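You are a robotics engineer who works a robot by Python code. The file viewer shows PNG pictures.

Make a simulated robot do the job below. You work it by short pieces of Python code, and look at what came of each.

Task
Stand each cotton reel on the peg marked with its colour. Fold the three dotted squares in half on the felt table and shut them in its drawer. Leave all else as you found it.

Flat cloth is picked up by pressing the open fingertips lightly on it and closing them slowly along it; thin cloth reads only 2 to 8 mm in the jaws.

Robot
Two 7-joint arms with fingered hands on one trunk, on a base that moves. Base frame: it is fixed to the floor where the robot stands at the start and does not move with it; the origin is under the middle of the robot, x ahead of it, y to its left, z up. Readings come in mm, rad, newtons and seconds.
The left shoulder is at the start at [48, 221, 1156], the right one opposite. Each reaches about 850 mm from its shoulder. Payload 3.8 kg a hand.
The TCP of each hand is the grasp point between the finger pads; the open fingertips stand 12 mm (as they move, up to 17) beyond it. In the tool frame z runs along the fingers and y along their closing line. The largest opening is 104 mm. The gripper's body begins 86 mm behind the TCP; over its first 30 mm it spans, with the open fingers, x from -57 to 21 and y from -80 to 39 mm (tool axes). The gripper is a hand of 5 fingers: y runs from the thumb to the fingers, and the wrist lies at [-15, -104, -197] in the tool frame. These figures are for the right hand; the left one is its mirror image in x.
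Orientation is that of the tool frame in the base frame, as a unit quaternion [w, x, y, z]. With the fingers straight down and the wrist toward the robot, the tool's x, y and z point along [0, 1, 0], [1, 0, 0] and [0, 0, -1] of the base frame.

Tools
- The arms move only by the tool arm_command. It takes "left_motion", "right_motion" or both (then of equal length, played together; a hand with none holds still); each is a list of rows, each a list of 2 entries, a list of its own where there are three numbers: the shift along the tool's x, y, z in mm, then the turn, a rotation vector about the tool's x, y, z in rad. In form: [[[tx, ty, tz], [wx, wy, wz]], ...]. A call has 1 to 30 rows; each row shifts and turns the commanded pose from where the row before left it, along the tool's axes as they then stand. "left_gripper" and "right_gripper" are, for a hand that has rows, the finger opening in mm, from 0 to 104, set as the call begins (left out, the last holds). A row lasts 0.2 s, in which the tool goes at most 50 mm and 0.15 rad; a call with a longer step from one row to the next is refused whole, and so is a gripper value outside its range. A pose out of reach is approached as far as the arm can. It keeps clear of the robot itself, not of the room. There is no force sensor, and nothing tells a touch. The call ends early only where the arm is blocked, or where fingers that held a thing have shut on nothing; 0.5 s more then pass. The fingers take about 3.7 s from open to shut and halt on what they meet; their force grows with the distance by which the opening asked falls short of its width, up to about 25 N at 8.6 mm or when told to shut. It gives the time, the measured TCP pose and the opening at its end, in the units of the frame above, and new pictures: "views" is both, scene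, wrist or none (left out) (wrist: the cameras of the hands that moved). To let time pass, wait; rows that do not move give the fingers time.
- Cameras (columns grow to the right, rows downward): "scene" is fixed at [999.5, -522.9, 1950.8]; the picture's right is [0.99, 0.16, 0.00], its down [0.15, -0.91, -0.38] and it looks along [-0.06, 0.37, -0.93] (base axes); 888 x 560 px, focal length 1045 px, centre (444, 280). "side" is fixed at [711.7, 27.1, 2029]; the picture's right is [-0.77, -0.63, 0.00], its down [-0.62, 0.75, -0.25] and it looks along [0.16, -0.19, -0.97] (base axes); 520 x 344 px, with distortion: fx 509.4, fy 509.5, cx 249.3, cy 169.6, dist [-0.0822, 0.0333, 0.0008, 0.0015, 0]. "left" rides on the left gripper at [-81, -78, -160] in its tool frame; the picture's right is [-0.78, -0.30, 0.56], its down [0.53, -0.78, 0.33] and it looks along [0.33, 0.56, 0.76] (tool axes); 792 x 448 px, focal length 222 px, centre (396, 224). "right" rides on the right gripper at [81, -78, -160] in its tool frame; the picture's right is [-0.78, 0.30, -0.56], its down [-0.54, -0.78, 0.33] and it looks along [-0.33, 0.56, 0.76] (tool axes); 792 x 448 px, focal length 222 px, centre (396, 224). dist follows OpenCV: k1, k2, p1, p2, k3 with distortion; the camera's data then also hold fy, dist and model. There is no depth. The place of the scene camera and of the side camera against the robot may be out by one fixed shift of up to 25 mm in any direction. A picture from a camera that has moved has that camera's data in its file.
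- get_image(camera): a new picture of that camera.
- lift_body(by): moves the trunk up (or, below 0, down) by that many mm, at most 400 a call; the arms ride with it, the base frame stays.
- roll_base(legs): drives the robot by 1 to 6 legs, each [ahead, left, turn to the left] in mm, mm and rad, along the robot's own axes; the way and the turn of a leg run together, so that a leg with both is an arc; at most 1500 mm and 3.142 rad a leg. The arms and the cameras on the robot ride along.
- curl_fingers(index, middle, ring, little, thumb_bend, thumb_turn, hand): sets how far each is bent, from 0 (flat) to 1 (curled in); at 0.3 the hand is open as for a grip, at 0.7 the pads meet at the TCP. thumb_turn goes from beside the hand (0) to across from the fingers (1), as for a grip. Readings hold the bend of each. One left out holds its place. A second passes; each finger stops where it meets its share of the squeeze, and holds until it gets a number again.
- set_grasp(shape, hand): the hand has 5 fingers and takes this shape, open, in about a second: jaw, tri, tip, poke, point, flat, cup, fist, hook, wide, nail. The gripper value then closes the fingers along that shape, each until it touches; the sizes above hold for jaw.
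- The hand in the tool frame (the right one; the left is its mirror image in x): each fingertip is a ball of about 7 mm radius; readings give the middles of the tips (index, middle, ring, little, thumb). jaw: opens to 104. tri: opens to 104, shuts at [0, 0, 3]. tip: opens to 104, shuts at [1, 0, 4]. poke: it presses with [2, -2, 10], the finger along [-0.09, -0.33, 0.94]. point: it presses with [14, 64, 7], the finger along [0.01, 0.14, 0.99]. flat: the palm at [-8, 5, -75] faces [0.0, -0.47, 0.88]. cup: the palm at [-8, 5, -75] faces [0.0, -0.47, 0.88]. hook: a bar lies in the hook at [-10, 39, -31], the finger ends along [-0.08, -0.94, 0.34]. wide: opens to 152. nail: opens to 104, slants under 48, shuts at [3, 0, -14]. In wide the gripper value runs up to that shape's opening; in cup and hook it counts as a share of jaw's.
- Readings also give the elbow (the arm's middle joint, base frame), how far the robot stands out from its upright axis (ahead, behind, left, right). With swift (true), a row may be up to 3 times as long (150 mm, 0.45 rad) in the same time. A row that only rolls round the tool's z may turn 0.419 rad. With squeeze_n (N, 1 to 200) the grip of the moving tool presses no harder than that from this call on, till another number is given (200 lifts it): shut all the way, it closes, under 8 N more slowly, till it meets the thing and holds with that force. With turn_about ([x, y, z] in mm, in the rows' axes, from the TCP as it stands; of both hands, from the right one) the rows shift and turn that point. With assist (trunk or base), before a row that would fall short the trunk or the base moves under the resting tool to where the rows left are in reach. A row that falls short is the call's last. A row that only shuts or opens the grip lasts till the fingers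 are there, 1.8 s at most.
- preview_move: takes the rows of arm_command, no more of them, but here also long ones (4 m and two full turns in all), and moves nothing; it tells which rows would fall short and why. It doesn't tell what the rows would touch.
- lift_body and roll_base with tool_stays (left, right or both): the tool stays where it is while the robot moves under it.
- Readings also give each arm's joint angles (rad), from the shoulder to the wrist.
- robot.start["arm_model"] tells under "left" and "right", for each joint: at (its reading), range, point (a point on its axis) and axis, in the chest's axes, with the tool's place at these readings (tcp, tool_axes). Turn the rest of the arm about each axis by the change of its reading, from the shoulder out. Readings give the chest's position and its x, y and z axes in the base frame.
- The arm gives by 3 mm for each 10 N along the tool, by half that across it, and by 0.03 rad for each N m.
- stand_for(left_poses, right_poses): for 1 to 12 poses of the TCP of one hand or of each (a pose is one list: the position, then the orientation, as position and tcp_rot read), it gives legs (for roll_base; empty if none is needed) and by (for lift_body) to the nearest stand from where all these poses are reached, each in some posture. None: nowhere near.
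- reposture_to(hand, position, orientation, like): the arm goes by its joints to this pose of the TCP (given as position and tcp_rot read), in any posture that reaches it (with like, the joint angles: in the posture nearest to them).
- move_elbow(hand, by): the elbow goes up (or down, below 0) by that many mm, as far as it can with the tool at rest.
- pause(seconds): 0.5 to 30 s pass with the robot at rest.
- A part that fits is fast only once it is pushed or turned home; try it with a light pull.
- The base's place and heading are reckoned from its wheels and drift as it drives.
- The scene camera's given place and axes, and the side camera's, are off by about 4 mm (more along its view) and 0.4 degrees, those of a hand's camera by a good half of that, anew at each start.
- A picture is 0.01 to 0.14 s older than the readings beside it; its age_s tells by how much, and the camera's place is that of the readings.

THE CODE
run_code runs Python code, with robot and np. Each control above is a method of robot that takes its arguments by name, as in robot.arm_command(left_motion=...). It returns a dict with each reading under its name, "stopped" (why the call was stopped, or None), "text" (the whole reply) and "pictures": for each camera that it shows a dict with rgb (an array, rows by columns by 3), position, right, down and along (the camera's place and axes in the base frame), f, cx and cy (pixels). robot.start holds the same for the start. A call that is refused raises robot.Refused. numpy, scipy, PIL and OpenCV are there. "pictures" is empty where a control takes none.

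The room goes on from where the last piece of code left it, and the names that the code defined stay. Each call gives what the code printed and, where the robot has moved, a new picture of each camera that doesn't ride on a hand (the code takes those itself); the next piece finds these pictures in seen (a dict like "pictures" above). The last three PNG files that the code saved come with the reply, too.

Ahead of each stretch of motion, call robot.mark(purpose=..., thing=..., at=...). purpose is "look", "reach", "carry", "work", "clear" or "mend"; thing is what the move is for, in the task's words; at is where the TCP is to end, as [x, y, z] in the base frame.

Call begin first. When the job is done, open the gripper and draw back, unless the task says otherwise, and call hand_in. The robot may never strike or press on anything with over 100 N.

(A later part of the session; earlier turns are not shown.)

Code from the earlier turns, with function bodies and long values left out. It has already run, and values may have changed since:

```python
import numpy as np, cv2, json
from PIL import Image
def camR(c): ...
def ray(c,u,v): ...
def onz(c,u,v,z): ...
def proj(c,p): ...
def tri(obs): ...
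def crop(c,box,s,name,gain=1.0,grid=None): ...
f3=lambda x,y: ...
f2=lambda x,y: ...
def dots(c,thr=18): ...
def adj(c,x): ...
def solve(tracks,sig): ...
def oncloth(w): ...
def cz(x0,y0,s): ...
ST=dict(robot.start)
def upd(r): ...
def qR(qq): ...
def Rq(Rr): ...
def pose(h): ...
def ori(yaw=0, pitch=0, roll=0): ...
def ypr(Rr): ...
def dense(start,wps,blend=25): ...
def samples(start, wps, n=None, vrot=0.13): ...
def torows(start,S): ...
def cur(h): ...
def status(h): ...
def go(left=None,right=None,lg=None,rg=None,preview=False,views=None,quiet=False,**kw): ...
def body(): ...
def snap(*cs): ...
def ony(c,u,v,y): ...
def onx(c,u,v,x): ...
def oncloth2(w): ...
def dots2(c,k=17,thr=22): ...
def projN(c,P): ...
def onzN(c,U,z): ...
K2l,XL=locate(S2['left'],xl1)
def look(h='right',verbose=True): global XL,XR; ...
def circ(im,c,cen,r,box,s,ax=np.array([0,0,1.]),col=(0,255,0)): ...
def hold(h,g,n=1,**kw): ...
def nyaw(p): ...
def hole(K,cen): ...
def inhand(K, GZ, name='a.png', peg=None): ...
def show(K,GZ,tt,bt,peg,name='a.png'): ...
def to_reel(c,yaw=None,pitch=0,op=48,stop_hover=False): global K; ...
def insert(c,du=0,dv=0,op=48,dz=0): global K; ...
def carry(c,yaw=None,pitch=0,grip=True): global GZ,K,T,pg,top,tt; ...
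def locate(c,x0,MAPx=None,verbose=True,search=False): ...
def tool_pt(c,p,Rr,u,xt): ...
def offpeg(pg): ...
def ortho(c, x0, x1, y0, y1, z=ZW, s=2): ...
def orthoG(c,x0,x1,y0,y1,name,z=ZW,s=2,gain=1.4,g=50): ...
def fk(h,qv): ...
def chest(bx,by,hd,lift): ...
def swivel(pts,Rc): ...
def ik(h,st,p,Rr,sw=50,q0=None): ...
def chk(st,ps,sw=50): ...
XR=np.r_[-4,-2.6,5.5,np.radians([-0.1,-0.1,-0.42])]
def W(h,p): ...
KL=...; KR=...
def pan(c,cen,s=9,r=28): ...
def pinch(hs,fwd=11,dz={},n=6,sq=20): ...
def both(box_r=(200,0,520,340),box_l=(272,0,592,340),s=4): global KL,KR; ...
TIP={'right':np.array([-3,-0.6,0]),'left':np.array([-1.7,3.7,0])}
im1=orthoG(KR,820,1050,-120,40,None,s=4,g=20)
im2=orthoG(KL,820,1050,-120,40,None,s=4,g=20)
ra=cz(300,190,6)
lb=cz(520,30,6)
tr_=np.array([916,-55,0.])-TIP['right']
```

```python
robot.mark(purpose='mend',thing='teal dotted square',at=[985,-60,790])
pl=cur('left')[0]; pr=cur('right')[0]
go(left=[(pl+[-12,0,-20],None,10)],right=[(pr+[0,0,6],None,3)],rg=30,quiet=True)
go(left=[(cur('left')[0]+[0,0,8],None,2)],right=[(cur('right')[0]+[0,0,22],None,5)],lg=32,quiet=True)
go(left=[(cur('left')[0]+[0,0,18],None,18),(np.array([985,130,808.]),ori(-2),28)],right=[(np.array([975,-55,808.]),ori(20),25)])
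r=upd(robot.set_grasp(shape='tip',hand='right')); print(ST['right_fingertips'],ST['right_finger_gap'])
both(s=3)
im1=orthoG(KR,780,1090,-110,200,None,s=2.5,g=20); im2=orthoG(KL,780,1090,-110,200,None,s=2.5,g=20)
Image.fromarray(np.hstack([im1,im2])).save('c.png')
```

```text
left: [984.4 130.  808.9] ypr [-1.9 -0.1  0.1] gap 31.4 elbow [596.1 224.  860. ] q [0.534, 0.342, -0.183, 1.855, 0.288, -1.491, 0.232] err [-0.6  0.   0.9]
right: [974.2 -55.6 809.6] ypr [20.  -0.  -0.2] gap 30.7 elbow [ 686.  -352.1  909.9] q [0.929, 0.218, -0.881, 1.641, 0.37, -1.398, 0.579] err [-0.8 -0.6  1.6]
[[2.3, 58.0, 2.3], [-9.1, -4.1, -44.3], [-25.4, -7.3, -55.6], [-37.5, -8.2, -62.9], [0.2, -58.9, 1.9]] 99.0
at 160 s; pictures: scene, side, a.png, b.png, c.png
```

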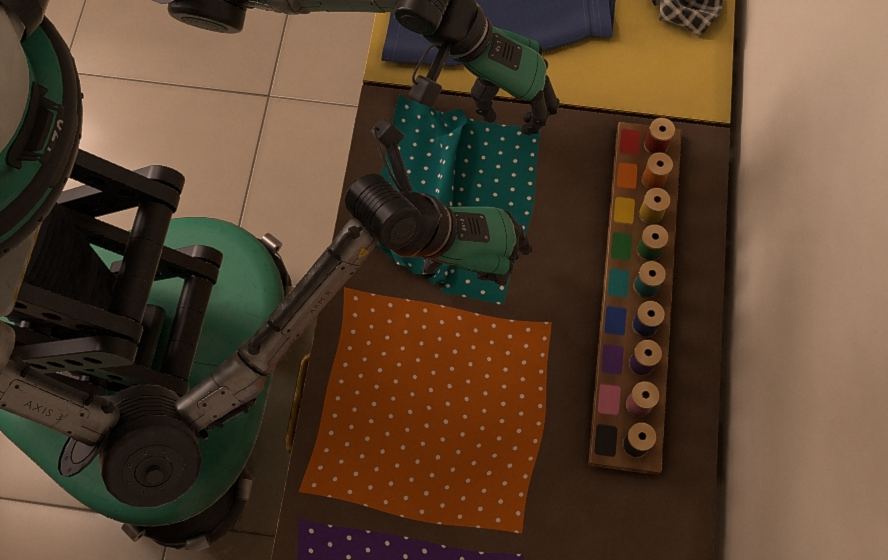

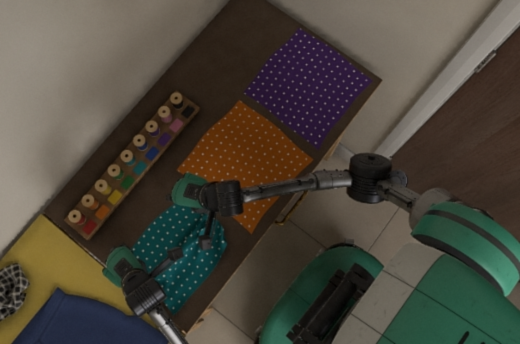

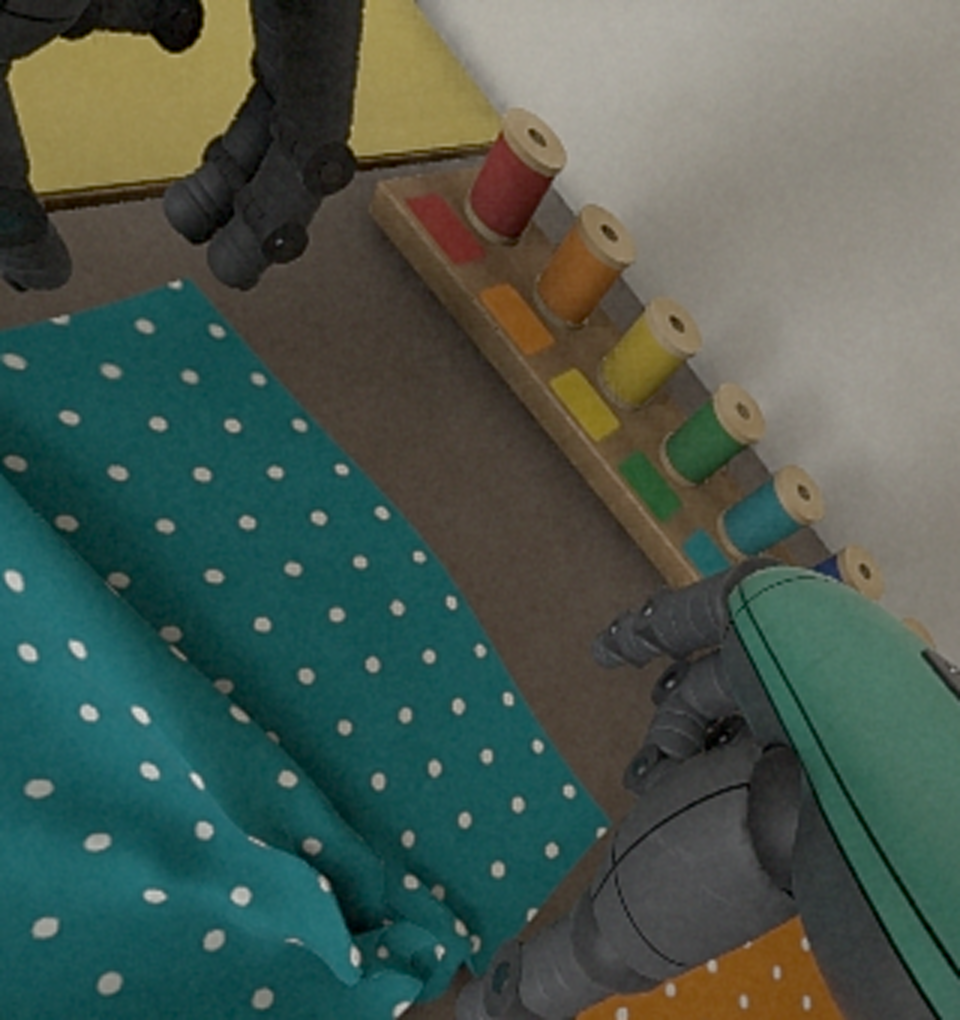

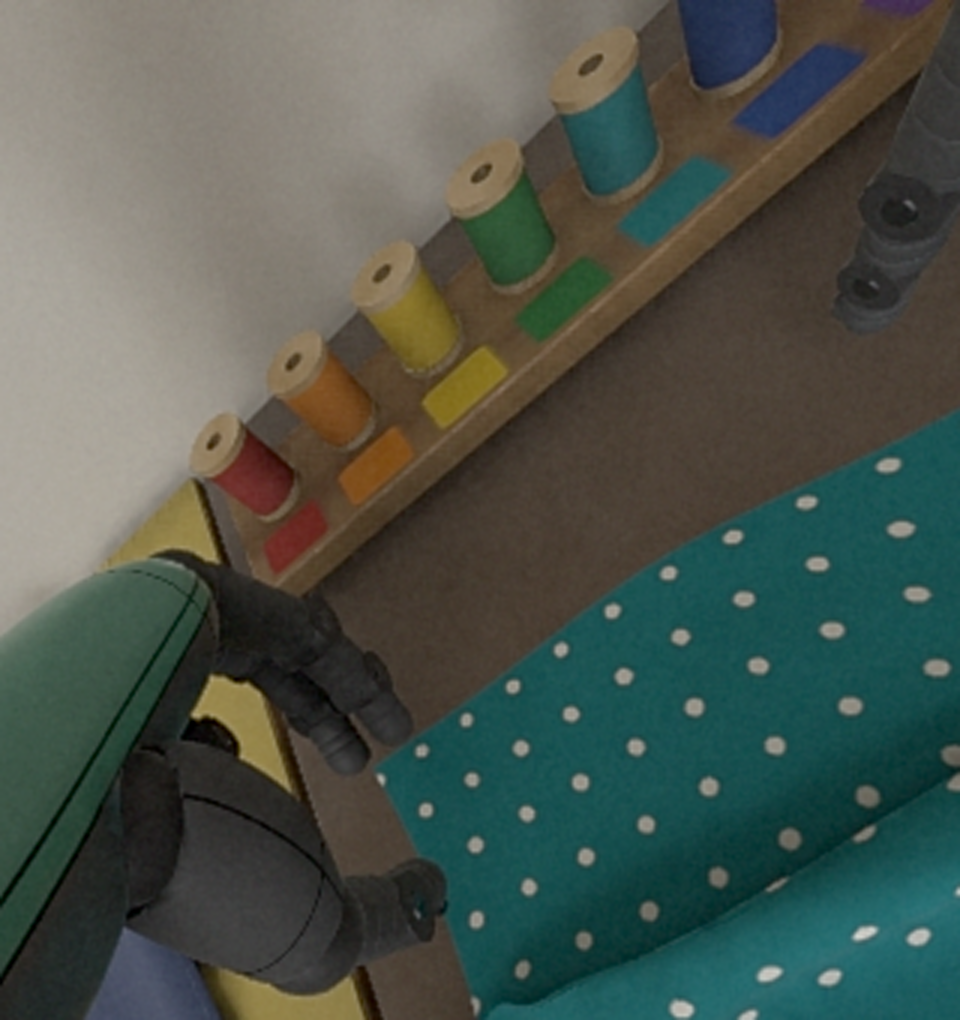

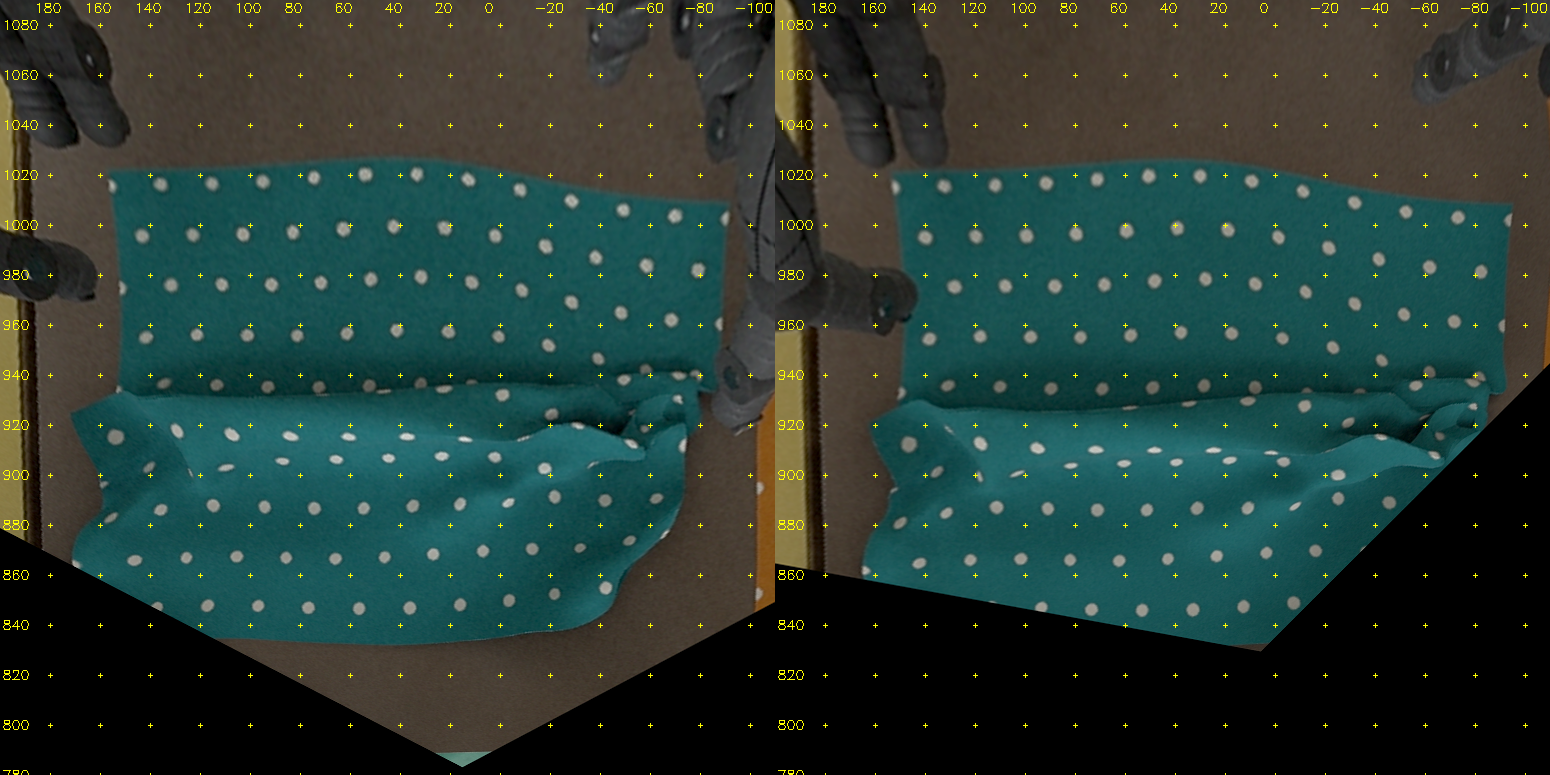

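```python
def mont(name=None,r=60,s=4,zc=None):
    global KR,KL
    c=snap('right','left'); KR=adj(c['right'],XR); KL=adj(c['left'],XL); out=[]
    for h in('left','right'):
        P=pose(h)[0]+TIP[h]+[0,0,-3]
        for Kc in(KL,KR):
            u=proj(Kc,P); x=int(np.clip(u[0],r,792-r)); y=int(np.clip(u[1],r,448-r)); out.append(crop(Kc,(x-r,y-r,x+r,y+r),s,None,1.5))
    im=np.hstack(out)
    if name: Image.fromarray(im).save(name)
    return im
tl=np.array([988,128,0.])-TIP['left']; tr_=np.array([977,-66,0.])-TIP['right']
go(left=[(tl+[0,0,784],ori(-2),2.4)],right=[(tr_+[0,0,784],ori(20),2.4)],lg=38,rg=38,quiet=True)
go(left=[(tl+[0,0,768],None,7)],right=[(tr_+[0,0,769.5],None,7)])
print(ST['left_fingertips'],ST['right_fingertips'])
Z=[[[0,0,0],[0,0,0]]]
ims=[mont(s=3)]
for g in(22,):
    upd(robot.arm_command(left_motion=Z,right_motion=Z,left_gripper=g,right_gripper=g,squeeze_n=7)); print(g,ST['time_s'],ST['left_finger_gap'],ST['right_finger_gap'],ST['left_fingertips'],ST['right_fingertips'],pose('left')[0],pose('right')[0]); ims.append(mont(s=3))
Image.fromarray(np.vstack(ims)).save('a.png')
```

```text
left: [990.  124.  771.4] ypr [-1.9 -0.   0. ] gap 36.6 elbow [587.1 219.  854. ] q [0.496, 0.326, -0.208, 1.787, 0.255, -1.384, 0.234] err [ 0.3 -0.3  3.4]
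right: [979.8 -66.1 773. ] ypr [20.   0.1 -0.1] gap 39.8 elbow [ 677.1 -360.9  902.9] q [0.892, 0.251, -0.904, 1.595, 0.361, -1.297, 0.576] err [-0.2 -0.7  3.5]
[[-9.3, 25.8, 3.8], [8.0, 26.2, 4.2], [24.8, -5.9, -55.7], [37.4, -8.0, -62.5], [0.0, -27.1, 3.2]] [[-0.8, 26.6, 3.9], [-9.3, -3.7, -46.9], [-25.4, -7.3, -55.6], [-37.5, -8.2, -62.9], [-0.6, -26.3, 3.3]]
22 165.8 19.8 20.2 [[-9.4, 18.3, 5.9], [9.3, 17.3, 3.6], [24.8, -5.9, -55.7], [36.4, -8.6, -61.9], [-0.2, -19.7, 2.7]] [[1.0, 15.7, 4.3], [-8.6, -3.9, -48.0], [-25.4, -7.3, -55.6], [-36.6, -8.1, -63.5], [0.8, -18.1, 3.2]] [990.2 123.8 771.6] [978.7 -65.8 773.5]
at 166 s; pictures: scene, side, a.png
```

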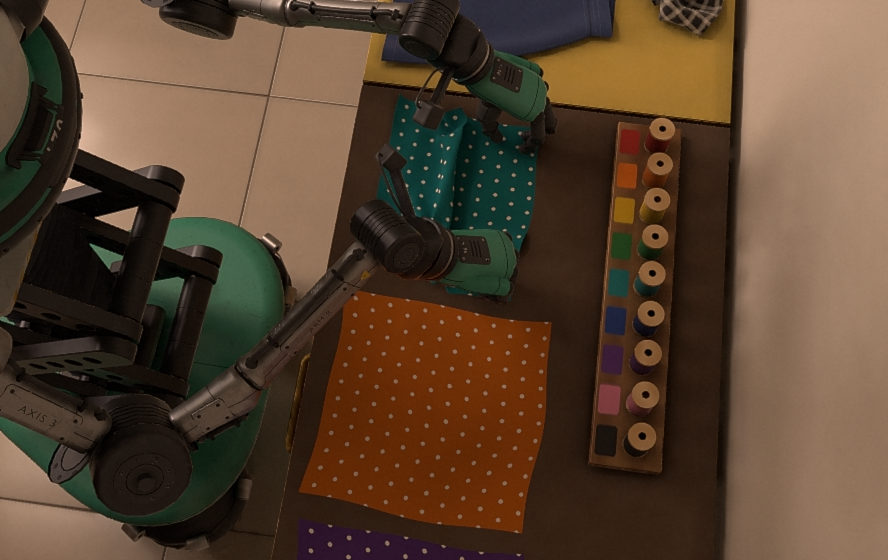

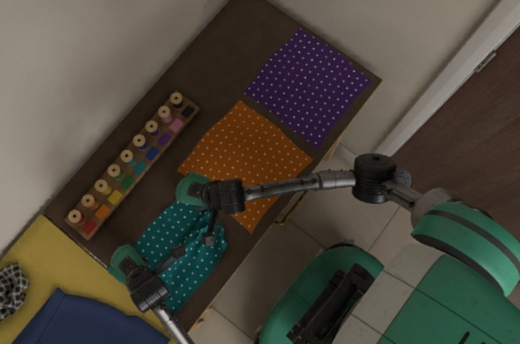

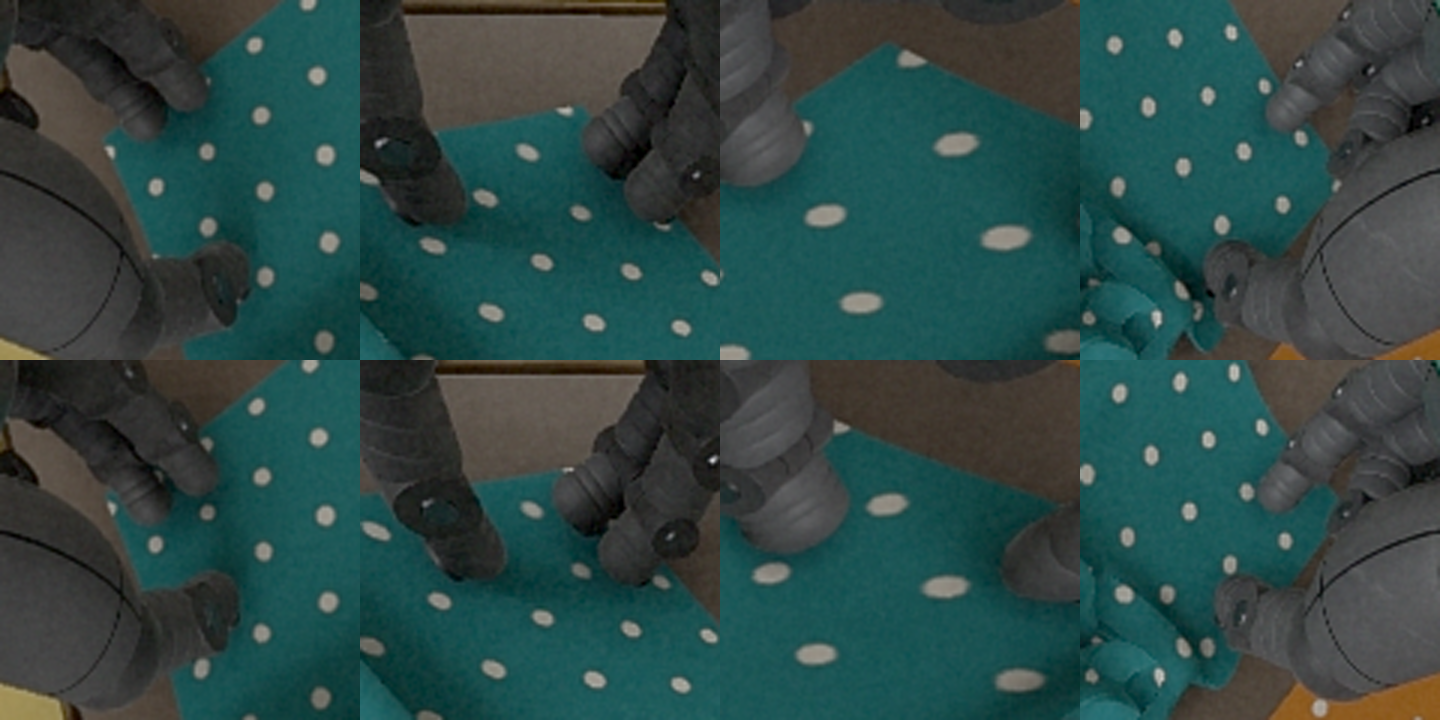

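```python
go(left=[(cur('left')[0]+[55,4,0],None,4.5)],right=[(cur('right')[0]+[72,6,0],None,6)])
mont('a.png',r=110,s=2)
im1=orthoG(KR,800,1130,-110,200,None,s=2.5,g=20); im2=orthoG(KL,800,1130,-110,200,None,s=2.5,g=20)
Image.fromarray(np.hstack([im1,im2])).save('c.png')
```

```text
left: [1044.8  129.1  771.3] ypr [-1.9  0.3  0.2] gap 22.6 elbow [629.9 207.1 873. ] q [0.665, 0.286, -0.23, 1.539, 0.264, -1.307, 0.185] err [0.1 0.8 3.3]
right: [1050.9  -59.9  773.6] ypr [20.  -0.2  0. ] gap 21.8 elbow [ 709.1 -321.   933.1] q [1.04, 0.113, -0.871, 1.225, 0.424, -1.168, 0.443] err [-1.1 -0.5  4.1]
at 169 s; pictures: scene, side, a.png, c.png
```

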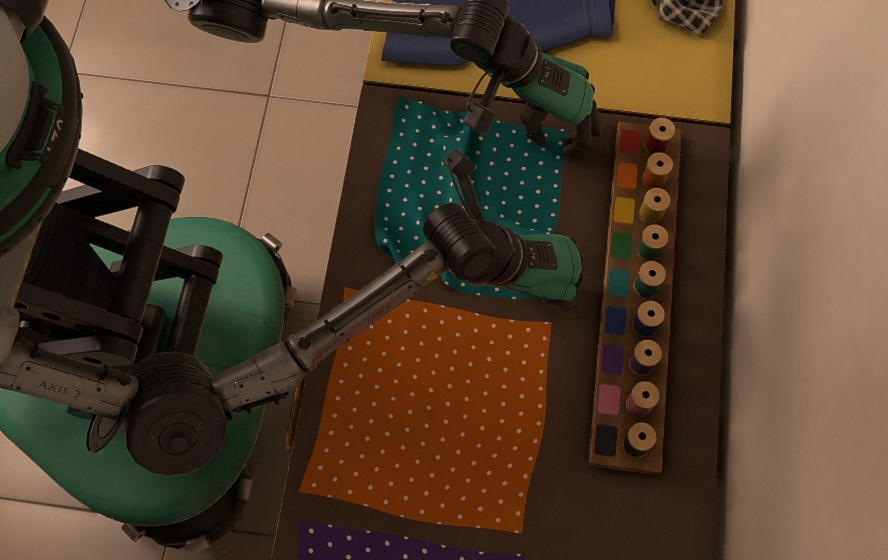

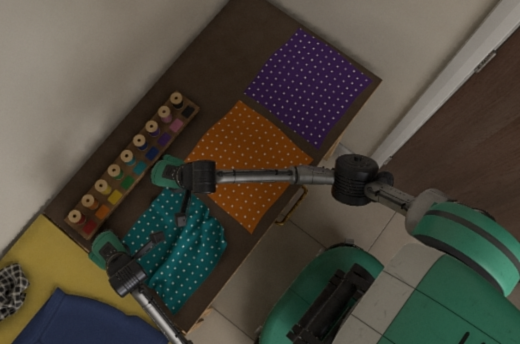

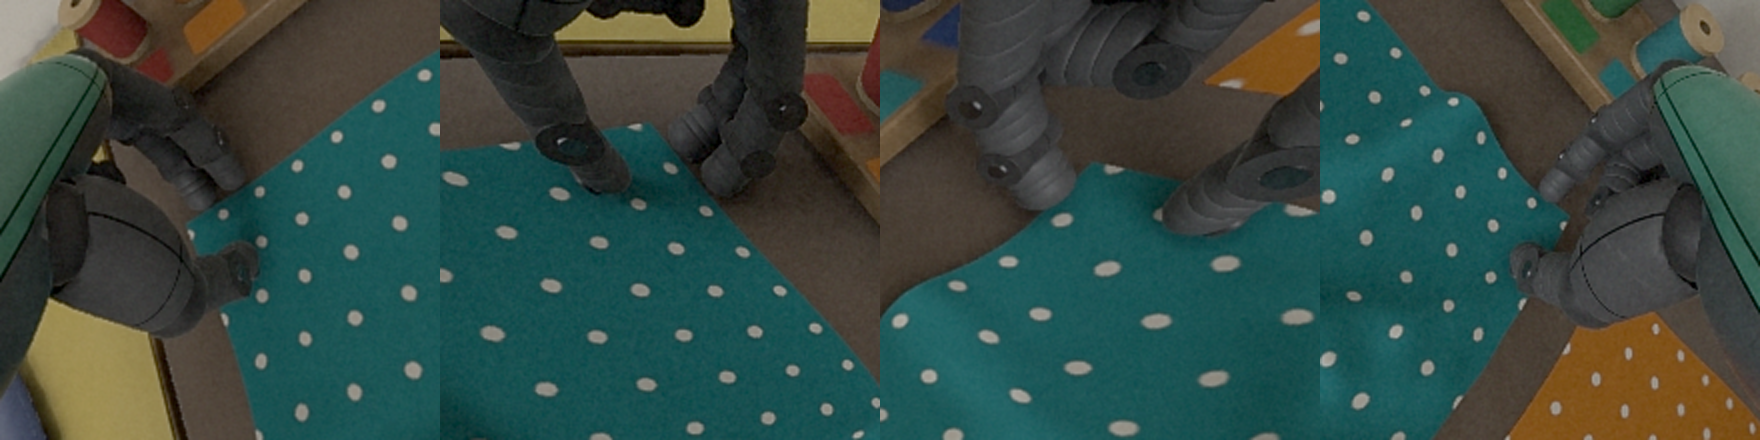

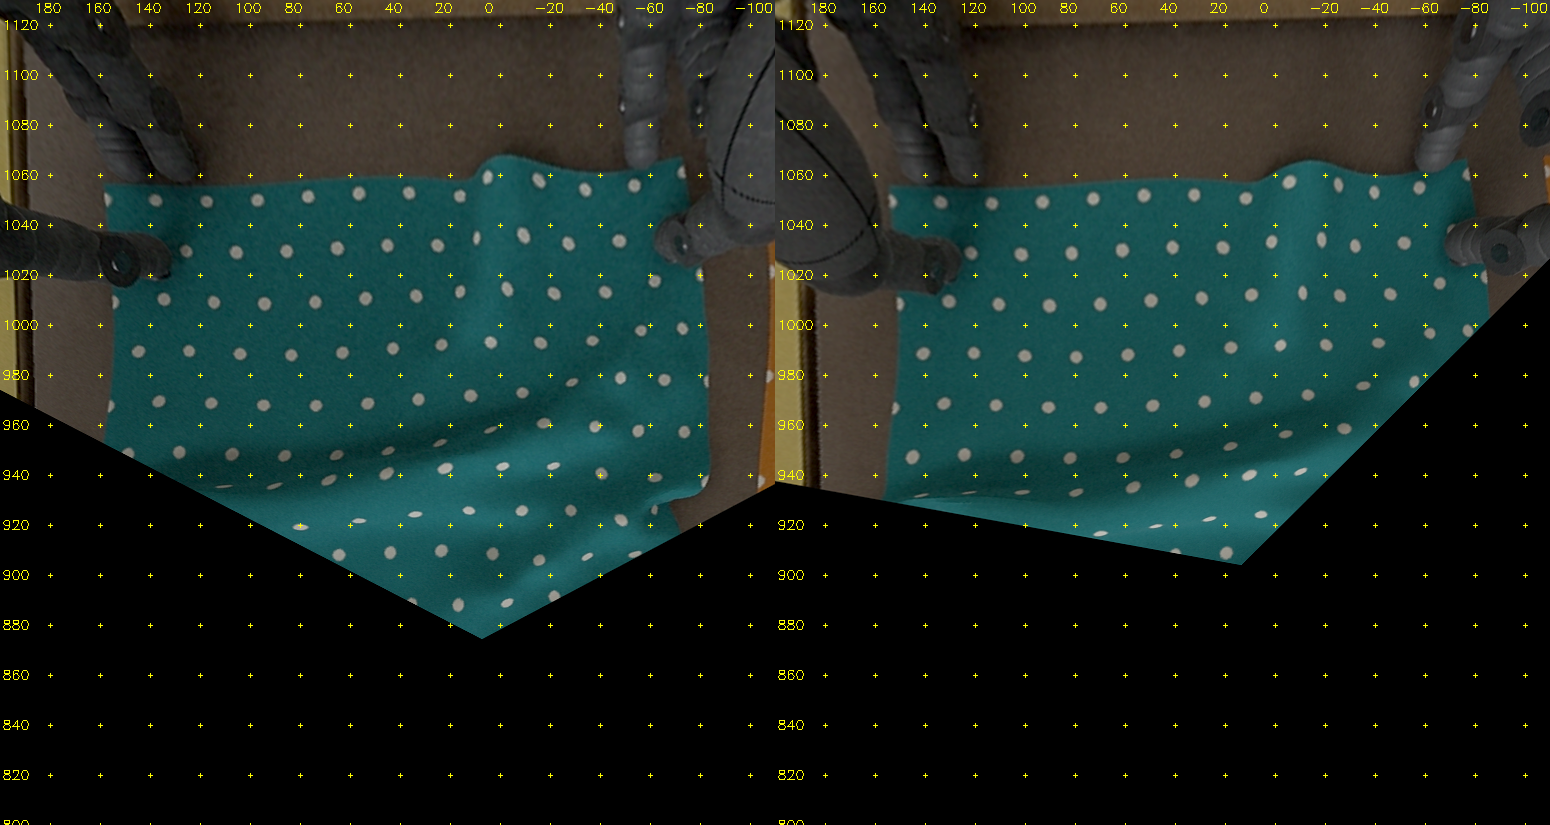

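```python
robot.mark(purpose='reach',thing='teal dotted square',at=[942,-58,800])
tl=np.array([940,130,0.])-TIP['left']; tr_=np.array([945,-56,0.])-TIP['right']
go(left=[(cur('left')[0]+[0,0,20],None,12),(tl+[30,0,812],None,16),(tl+[0,0,812],None,16)],right=[(cur('right')[0]+[0,0,20],None,12),(tr_+[30,0,812],None,16),(tr_+[0,0,812],ori(18),16)],lg=66,rg=66)
mont()
crop(KR,(60,0,520,420),3,'a.png',1.4,20); crop(KL,(330,0,792,420),3,'b.png',1.4,20)
im1=orthoG(KR,800,1100,-110,200,None,s=2.5,g=20); im2=orthoG(KL,800,1100,-110,200,None,s=2.5,g=20)
Image.fromarray(np.hstack([im1,im2])).save('c.png')
```

```text
left: [941.7 126.3 813.9] ypr [-1.8  0.3  0. ] gap 64.3 elbow [563.1 231.9 849. ] q [0.405, 0.368, -0.154, 2.042, 0.281, -1.538, 0.269] err [0.  0.  1.9]
right: [947.7 -56.4 814.3] ypr [18.2 -0.  -0.2] gap 64.3 elbow [ 678.2 -360.9  904.1] q [0.897, 0.251, -0.902, 1.758, 0.342, -1.466, 0.658] err [-0.3 -1.   2.3]
at 171 s; pictures: scene, side, a.png, b.png, c.png
```

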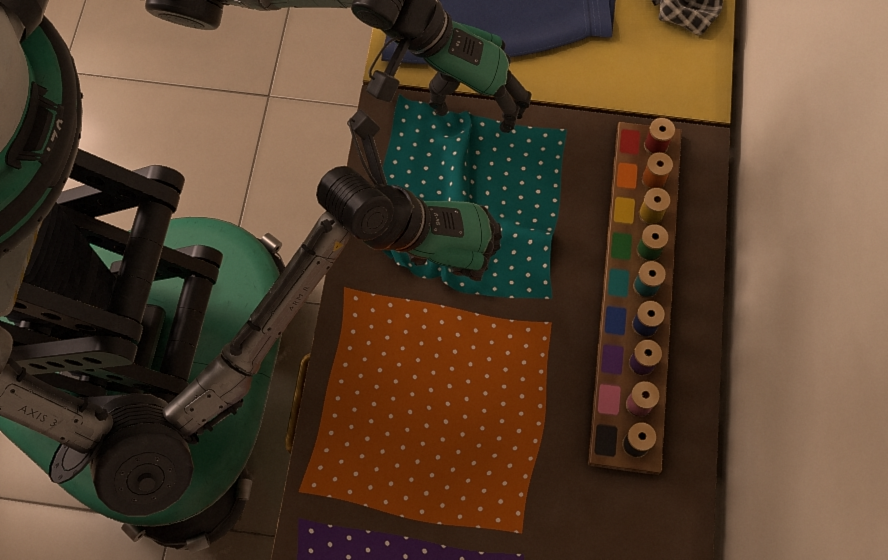

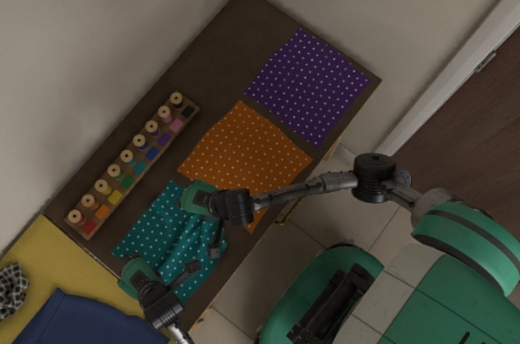

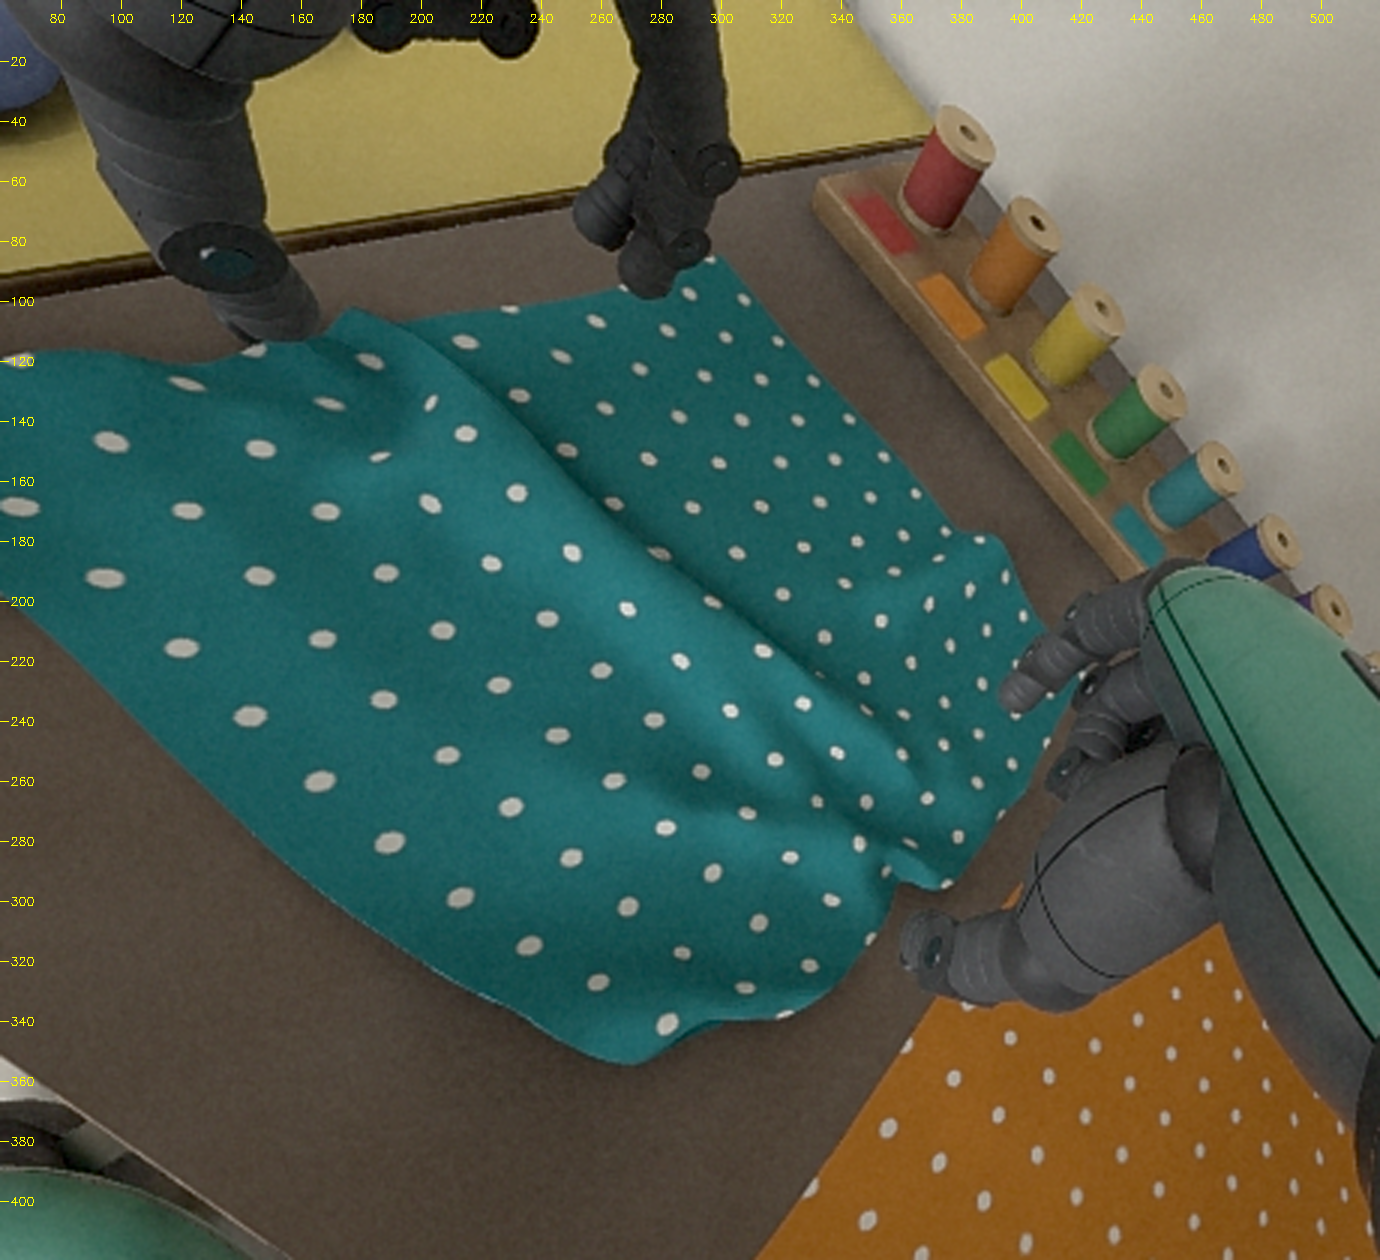

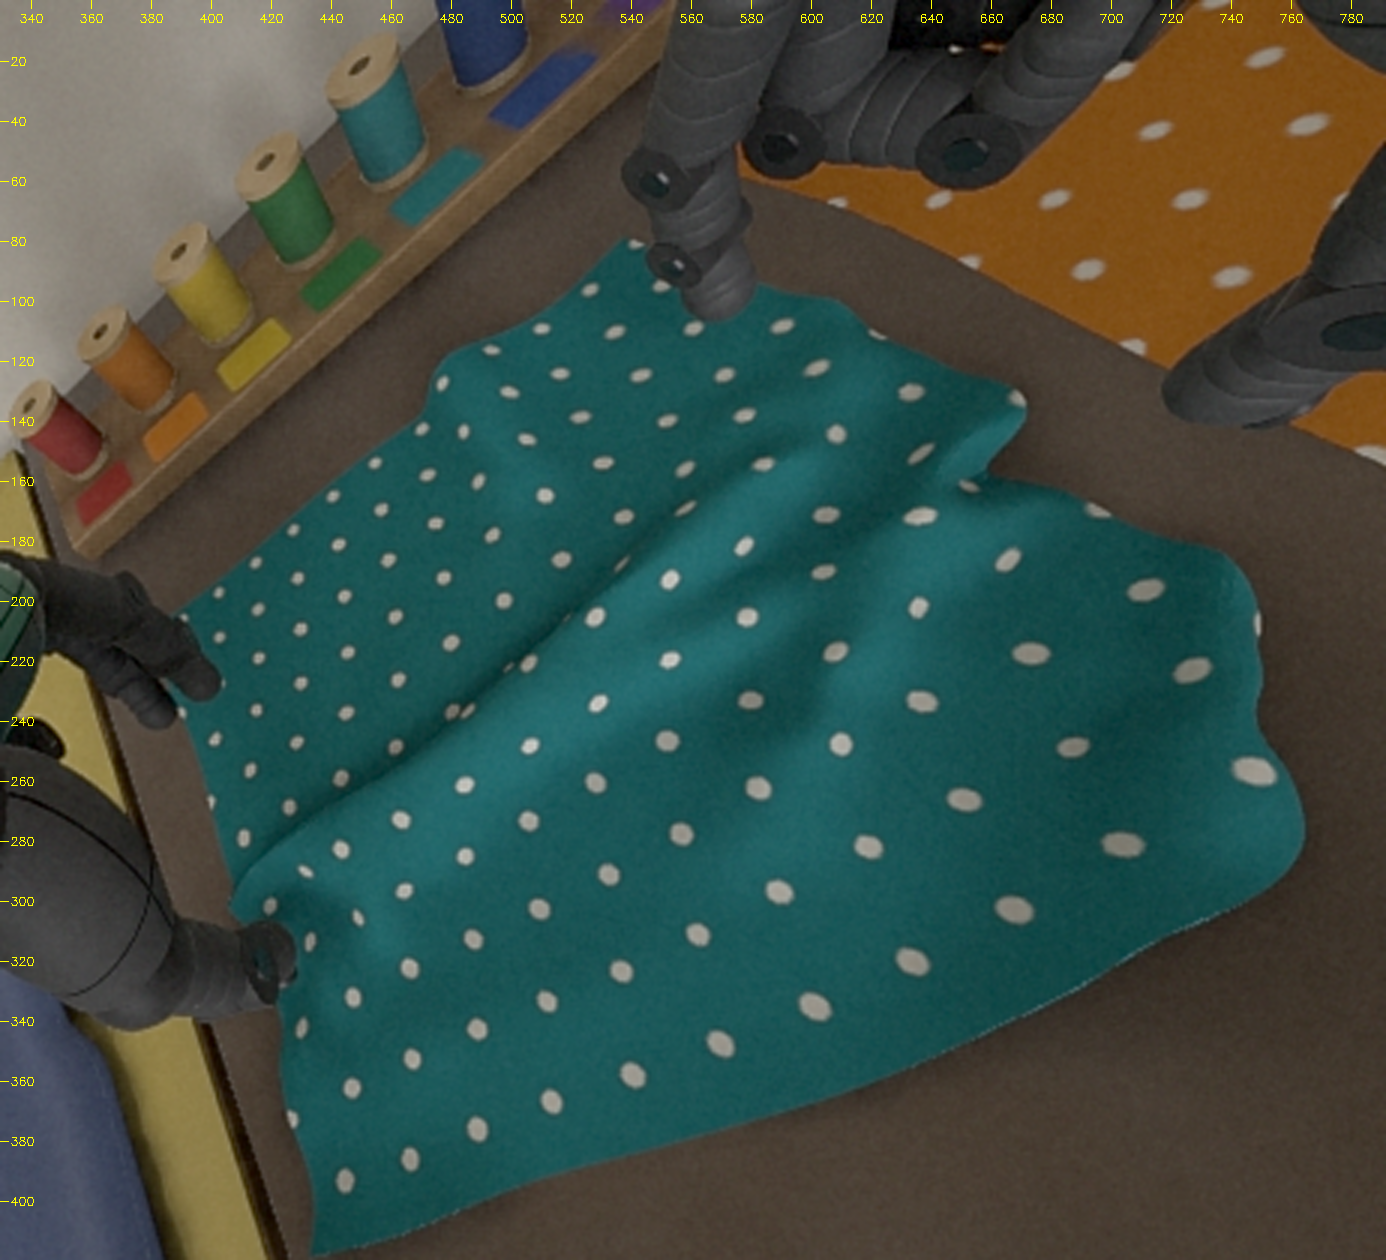

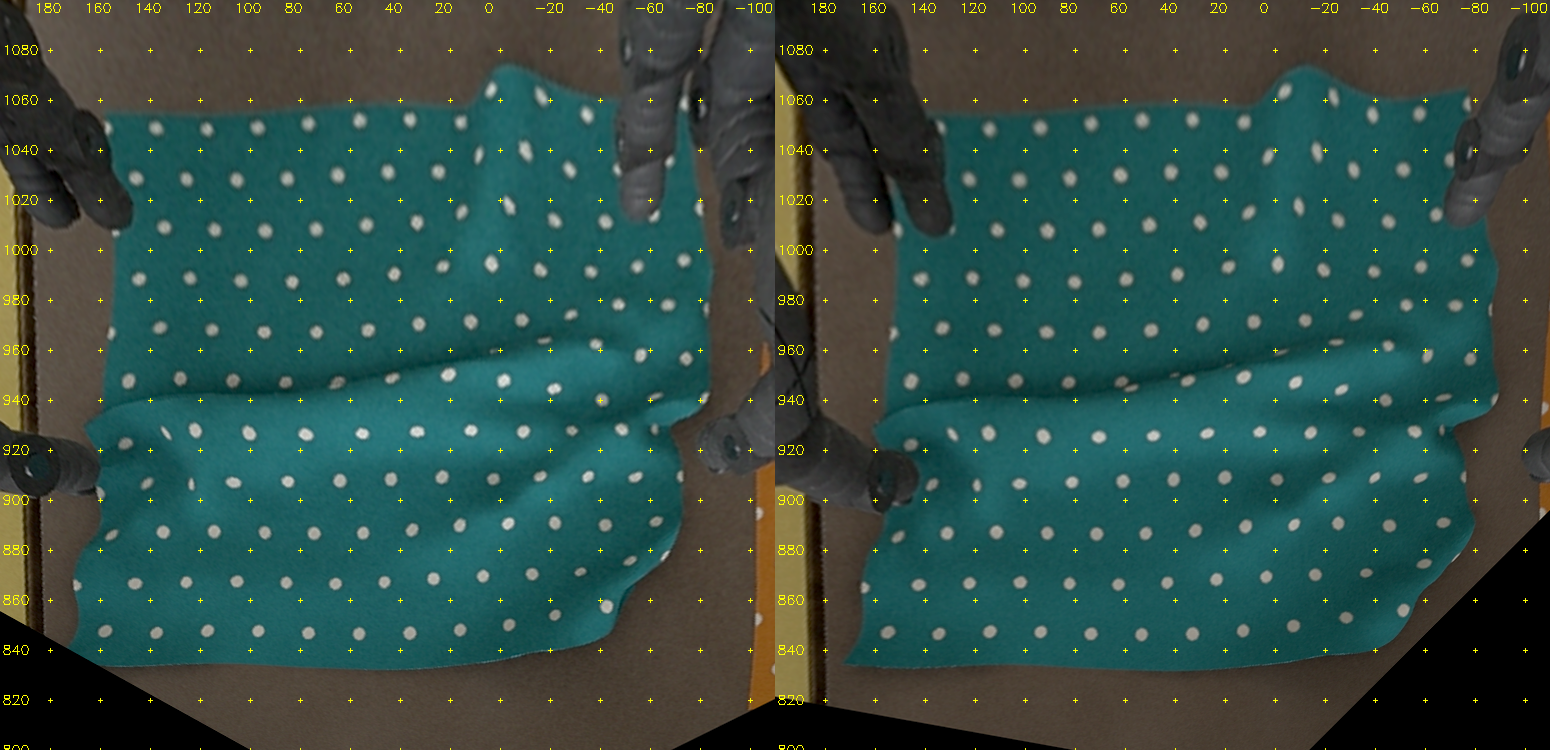

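```python
robot.mark(purpose='work',thing='teal dotted square',at=[945,-46,769])
tl=np.array([944,130,0.])-TIP['left']; tr_=np.array([947,-46,0.])-TIP['right']
wl=[(tl+[0,0,790],ori(-3),14),(tl+[0,0,768],None,8)]; wr=[(tr_+[0,0,790],ori(24),14),(tr_+[0,0,769.5],None,8)]
go(left=wl,right=wr)
ims=[mont(s=2,r=90)]
go(left=[(cur('left')[0]+[-8,0,0],None,1)],right=[(cur('right')[0]+[-2,0,0],None,1)],lg=24,rg=24,squeeze_n=7)
print(ST['left_fingertips'],ST['right_fingertips'])
ims.append(mont(s=2,r=90)); Image.fromarray(np.vstack(ims)).save('a.png')
im1=orthoG(KR,800,1100,-110,200,None,s=2.5,g=20); im2=orthoG(KL,800,1100,-110,200,None,s=2.5,g=20)
Image.fromarray(np.hstack([im1,im2])).save('c.png')
```

```text
left: [946.2 126.6 771. ] ypr [-2.8  0.3  0. ] gap 64.3 elbow [547.9 230.9 843.7] q [0.349, 0.365, -0.169, 1.963, 0.267, -1.405, 0.244] err [0.5 0.3 3. ]
right: [949.9 -46.1 772.7] ypr [23.8  0.1 -0.1] gap 64.2 elbow [ 669.9 -359.8  895.9] q [0.86, 0.25, -0.935, 1.672, 0.356, -1.321, 0.572] err [-0.1 -0.7  3.2]
left: [938.1 126.4 770.4] ypr [-2.8  0.3  0. ] gap 19.0 elbow [540.9 232.  843. ] q [0.321, 0.37, -0.162, 1.998, 0.267, -1.41, 0.25] err [0.4 0.1 2.4]
right: [948.8 -46.4 772.6] ypr [23.8 -0.1 -0.1] gap 17.9 elbow [ 669.9 -359.8  895.9] q [0.859, 0.251, -0.935, 1.677, 0.356, -1.325, 0.572] err [ 0.8 -1.   3.1]
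[[-7.9, 12.1, 3.1], [9.4, 12.9, 2.9], [25.6, -5.6, -62.0], [37.5, -6.8, -67.9], [0.2, -17.1, 1.6]] [[0.5, 12.0, 3.0], [-8.0, -3.9, -53.7], [-24.6, -5.4, -61.3], [-37.0, -7.0, -67.1], [1.1, -14.5, 1.9]]
at 175 s; pictures: scene, side, a.png, c.png
```

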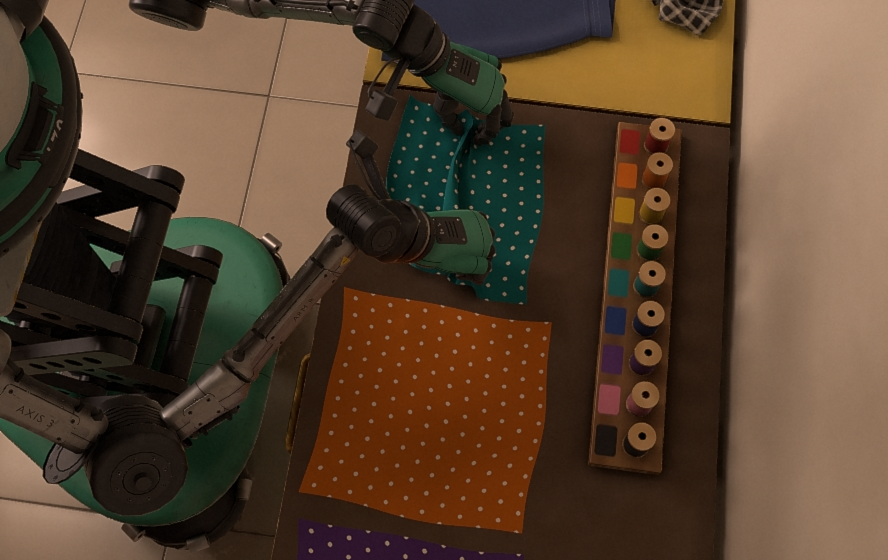

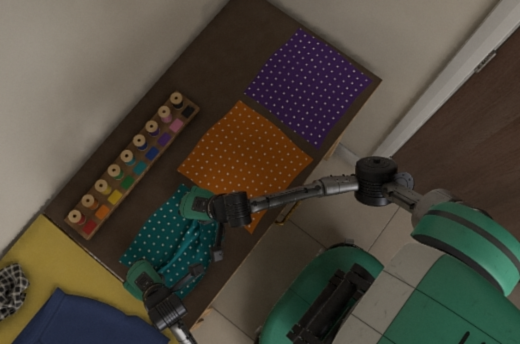

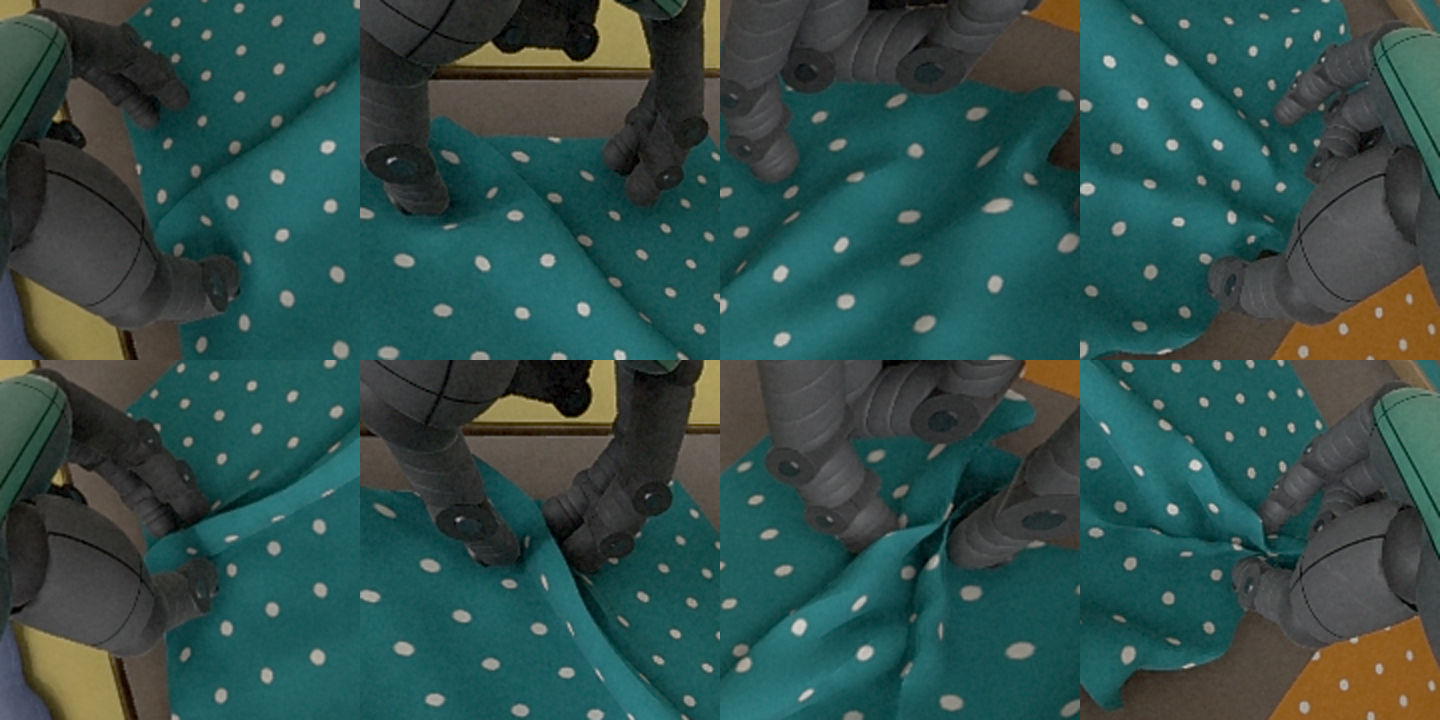

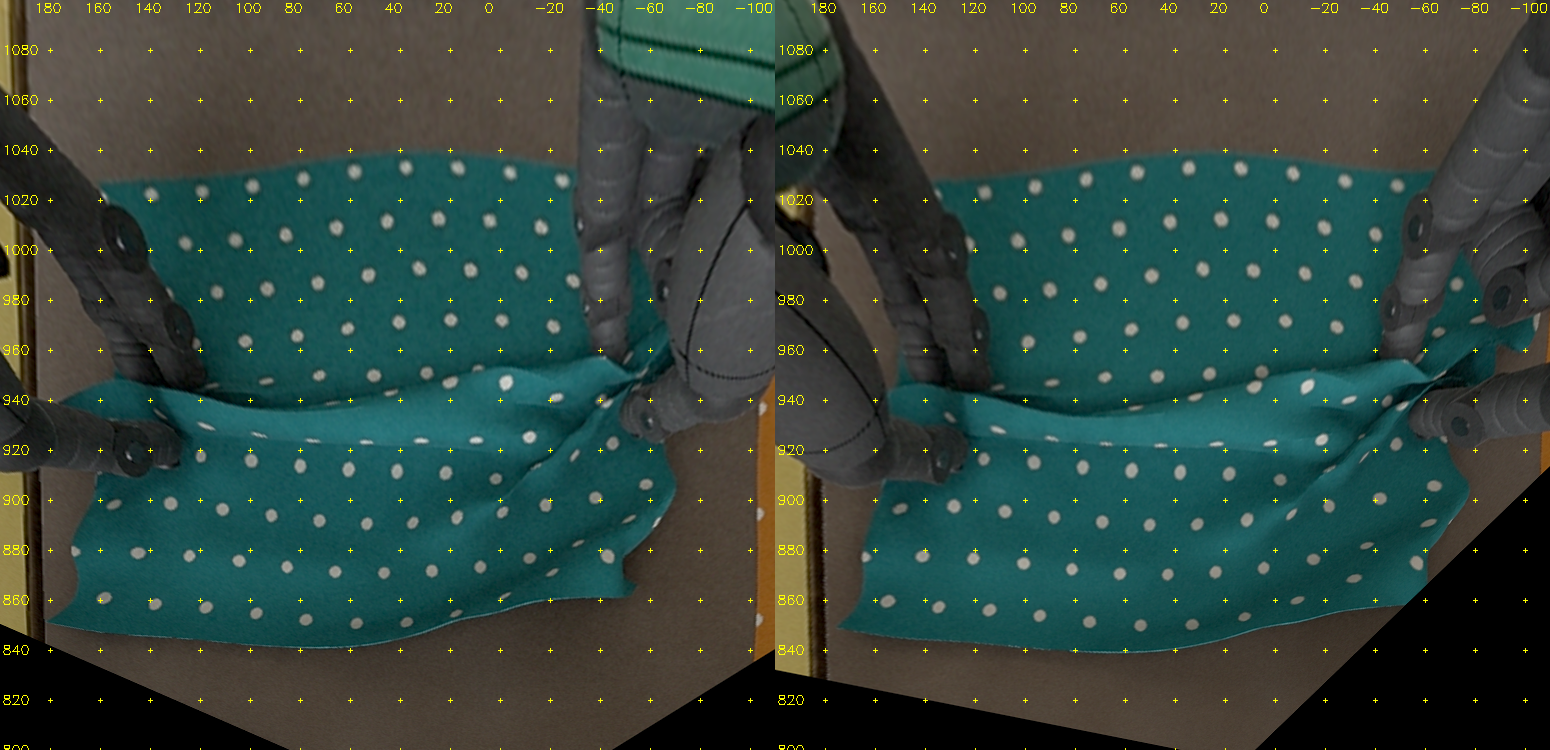

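```python
r=upd(robot.arm_command(left_motion=Z*2,right_motion=Z*2,left_gripper=0,right_gripper=0,squeeze_n=9))
print(ST['left_finger_gap'],ST['right_finger_gap'],ST['left_fingertips'],ST['right_fingertips'])
ims=[mont(s=2,r=90)]
go(left=[(cur('left')[0]+[0,0,40],None,10)],right=[(cur('right')[0]+[0,0,40],None,10)])
print(ST['left_fingertips'],ST['right_fingertips'])
ims.append(mont(s=2,r=90)); Image.fromarray(np.vstack(ims)).save('a.png')
crop(KR,(60,0,520,420),3,'b.png',1.4,20);
```

```text
6.2 9.9 [[-9.5, 6.4, 2.6], [8.0, 5.7, 2.2], [25.7, -6.5, -64.9], [36.2, -6.5, -69.2], [-0.5, -8.7, 1.2]] [[1.6, 6.2, 3.8], [-7.6, -4.1, -56.9], [-24.9, -5.6, -64.1], [-36.9, -6.6, -68.7], [0.7, -10.3, 1.3]]
left: [938.1 126.6 809.5] ypr [-2.8  0.3  0. ] gap 1.3 elbow [557.9 234.  849. ] q [0.387, 0.375, -0.15, 2.049, 0.295, -1.525, 0.255] err [0.4 0.3 1.5]
right: [947.8 -45.7 811.9] ypr [23.8 -0.2 -0.1] gap 9.0 elbow [ 680.  -356.9  905.1] q [0.906, 0.239, -0.902, 1.728, 0.391, -1.421, 0.567] err [-0.2 -0.3  2.4]
[[-8.9, 4.9, 4.1], [9.8, 2.4, 2.9], [24.5, -3.5, -65.9], [37.3, -5.4, -70.3], [-0.9, -9.0, 2.6]] [[1.6, 6.2, 3.8], [-8.5, -2.0, -58.4], [-25.3, -4.5, -66.8], [-37.1, -6.3, -70.0], [-0.4, -8.8, 2.7]]
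at 178 s; pictures: scene, side, a.png, b.png
```

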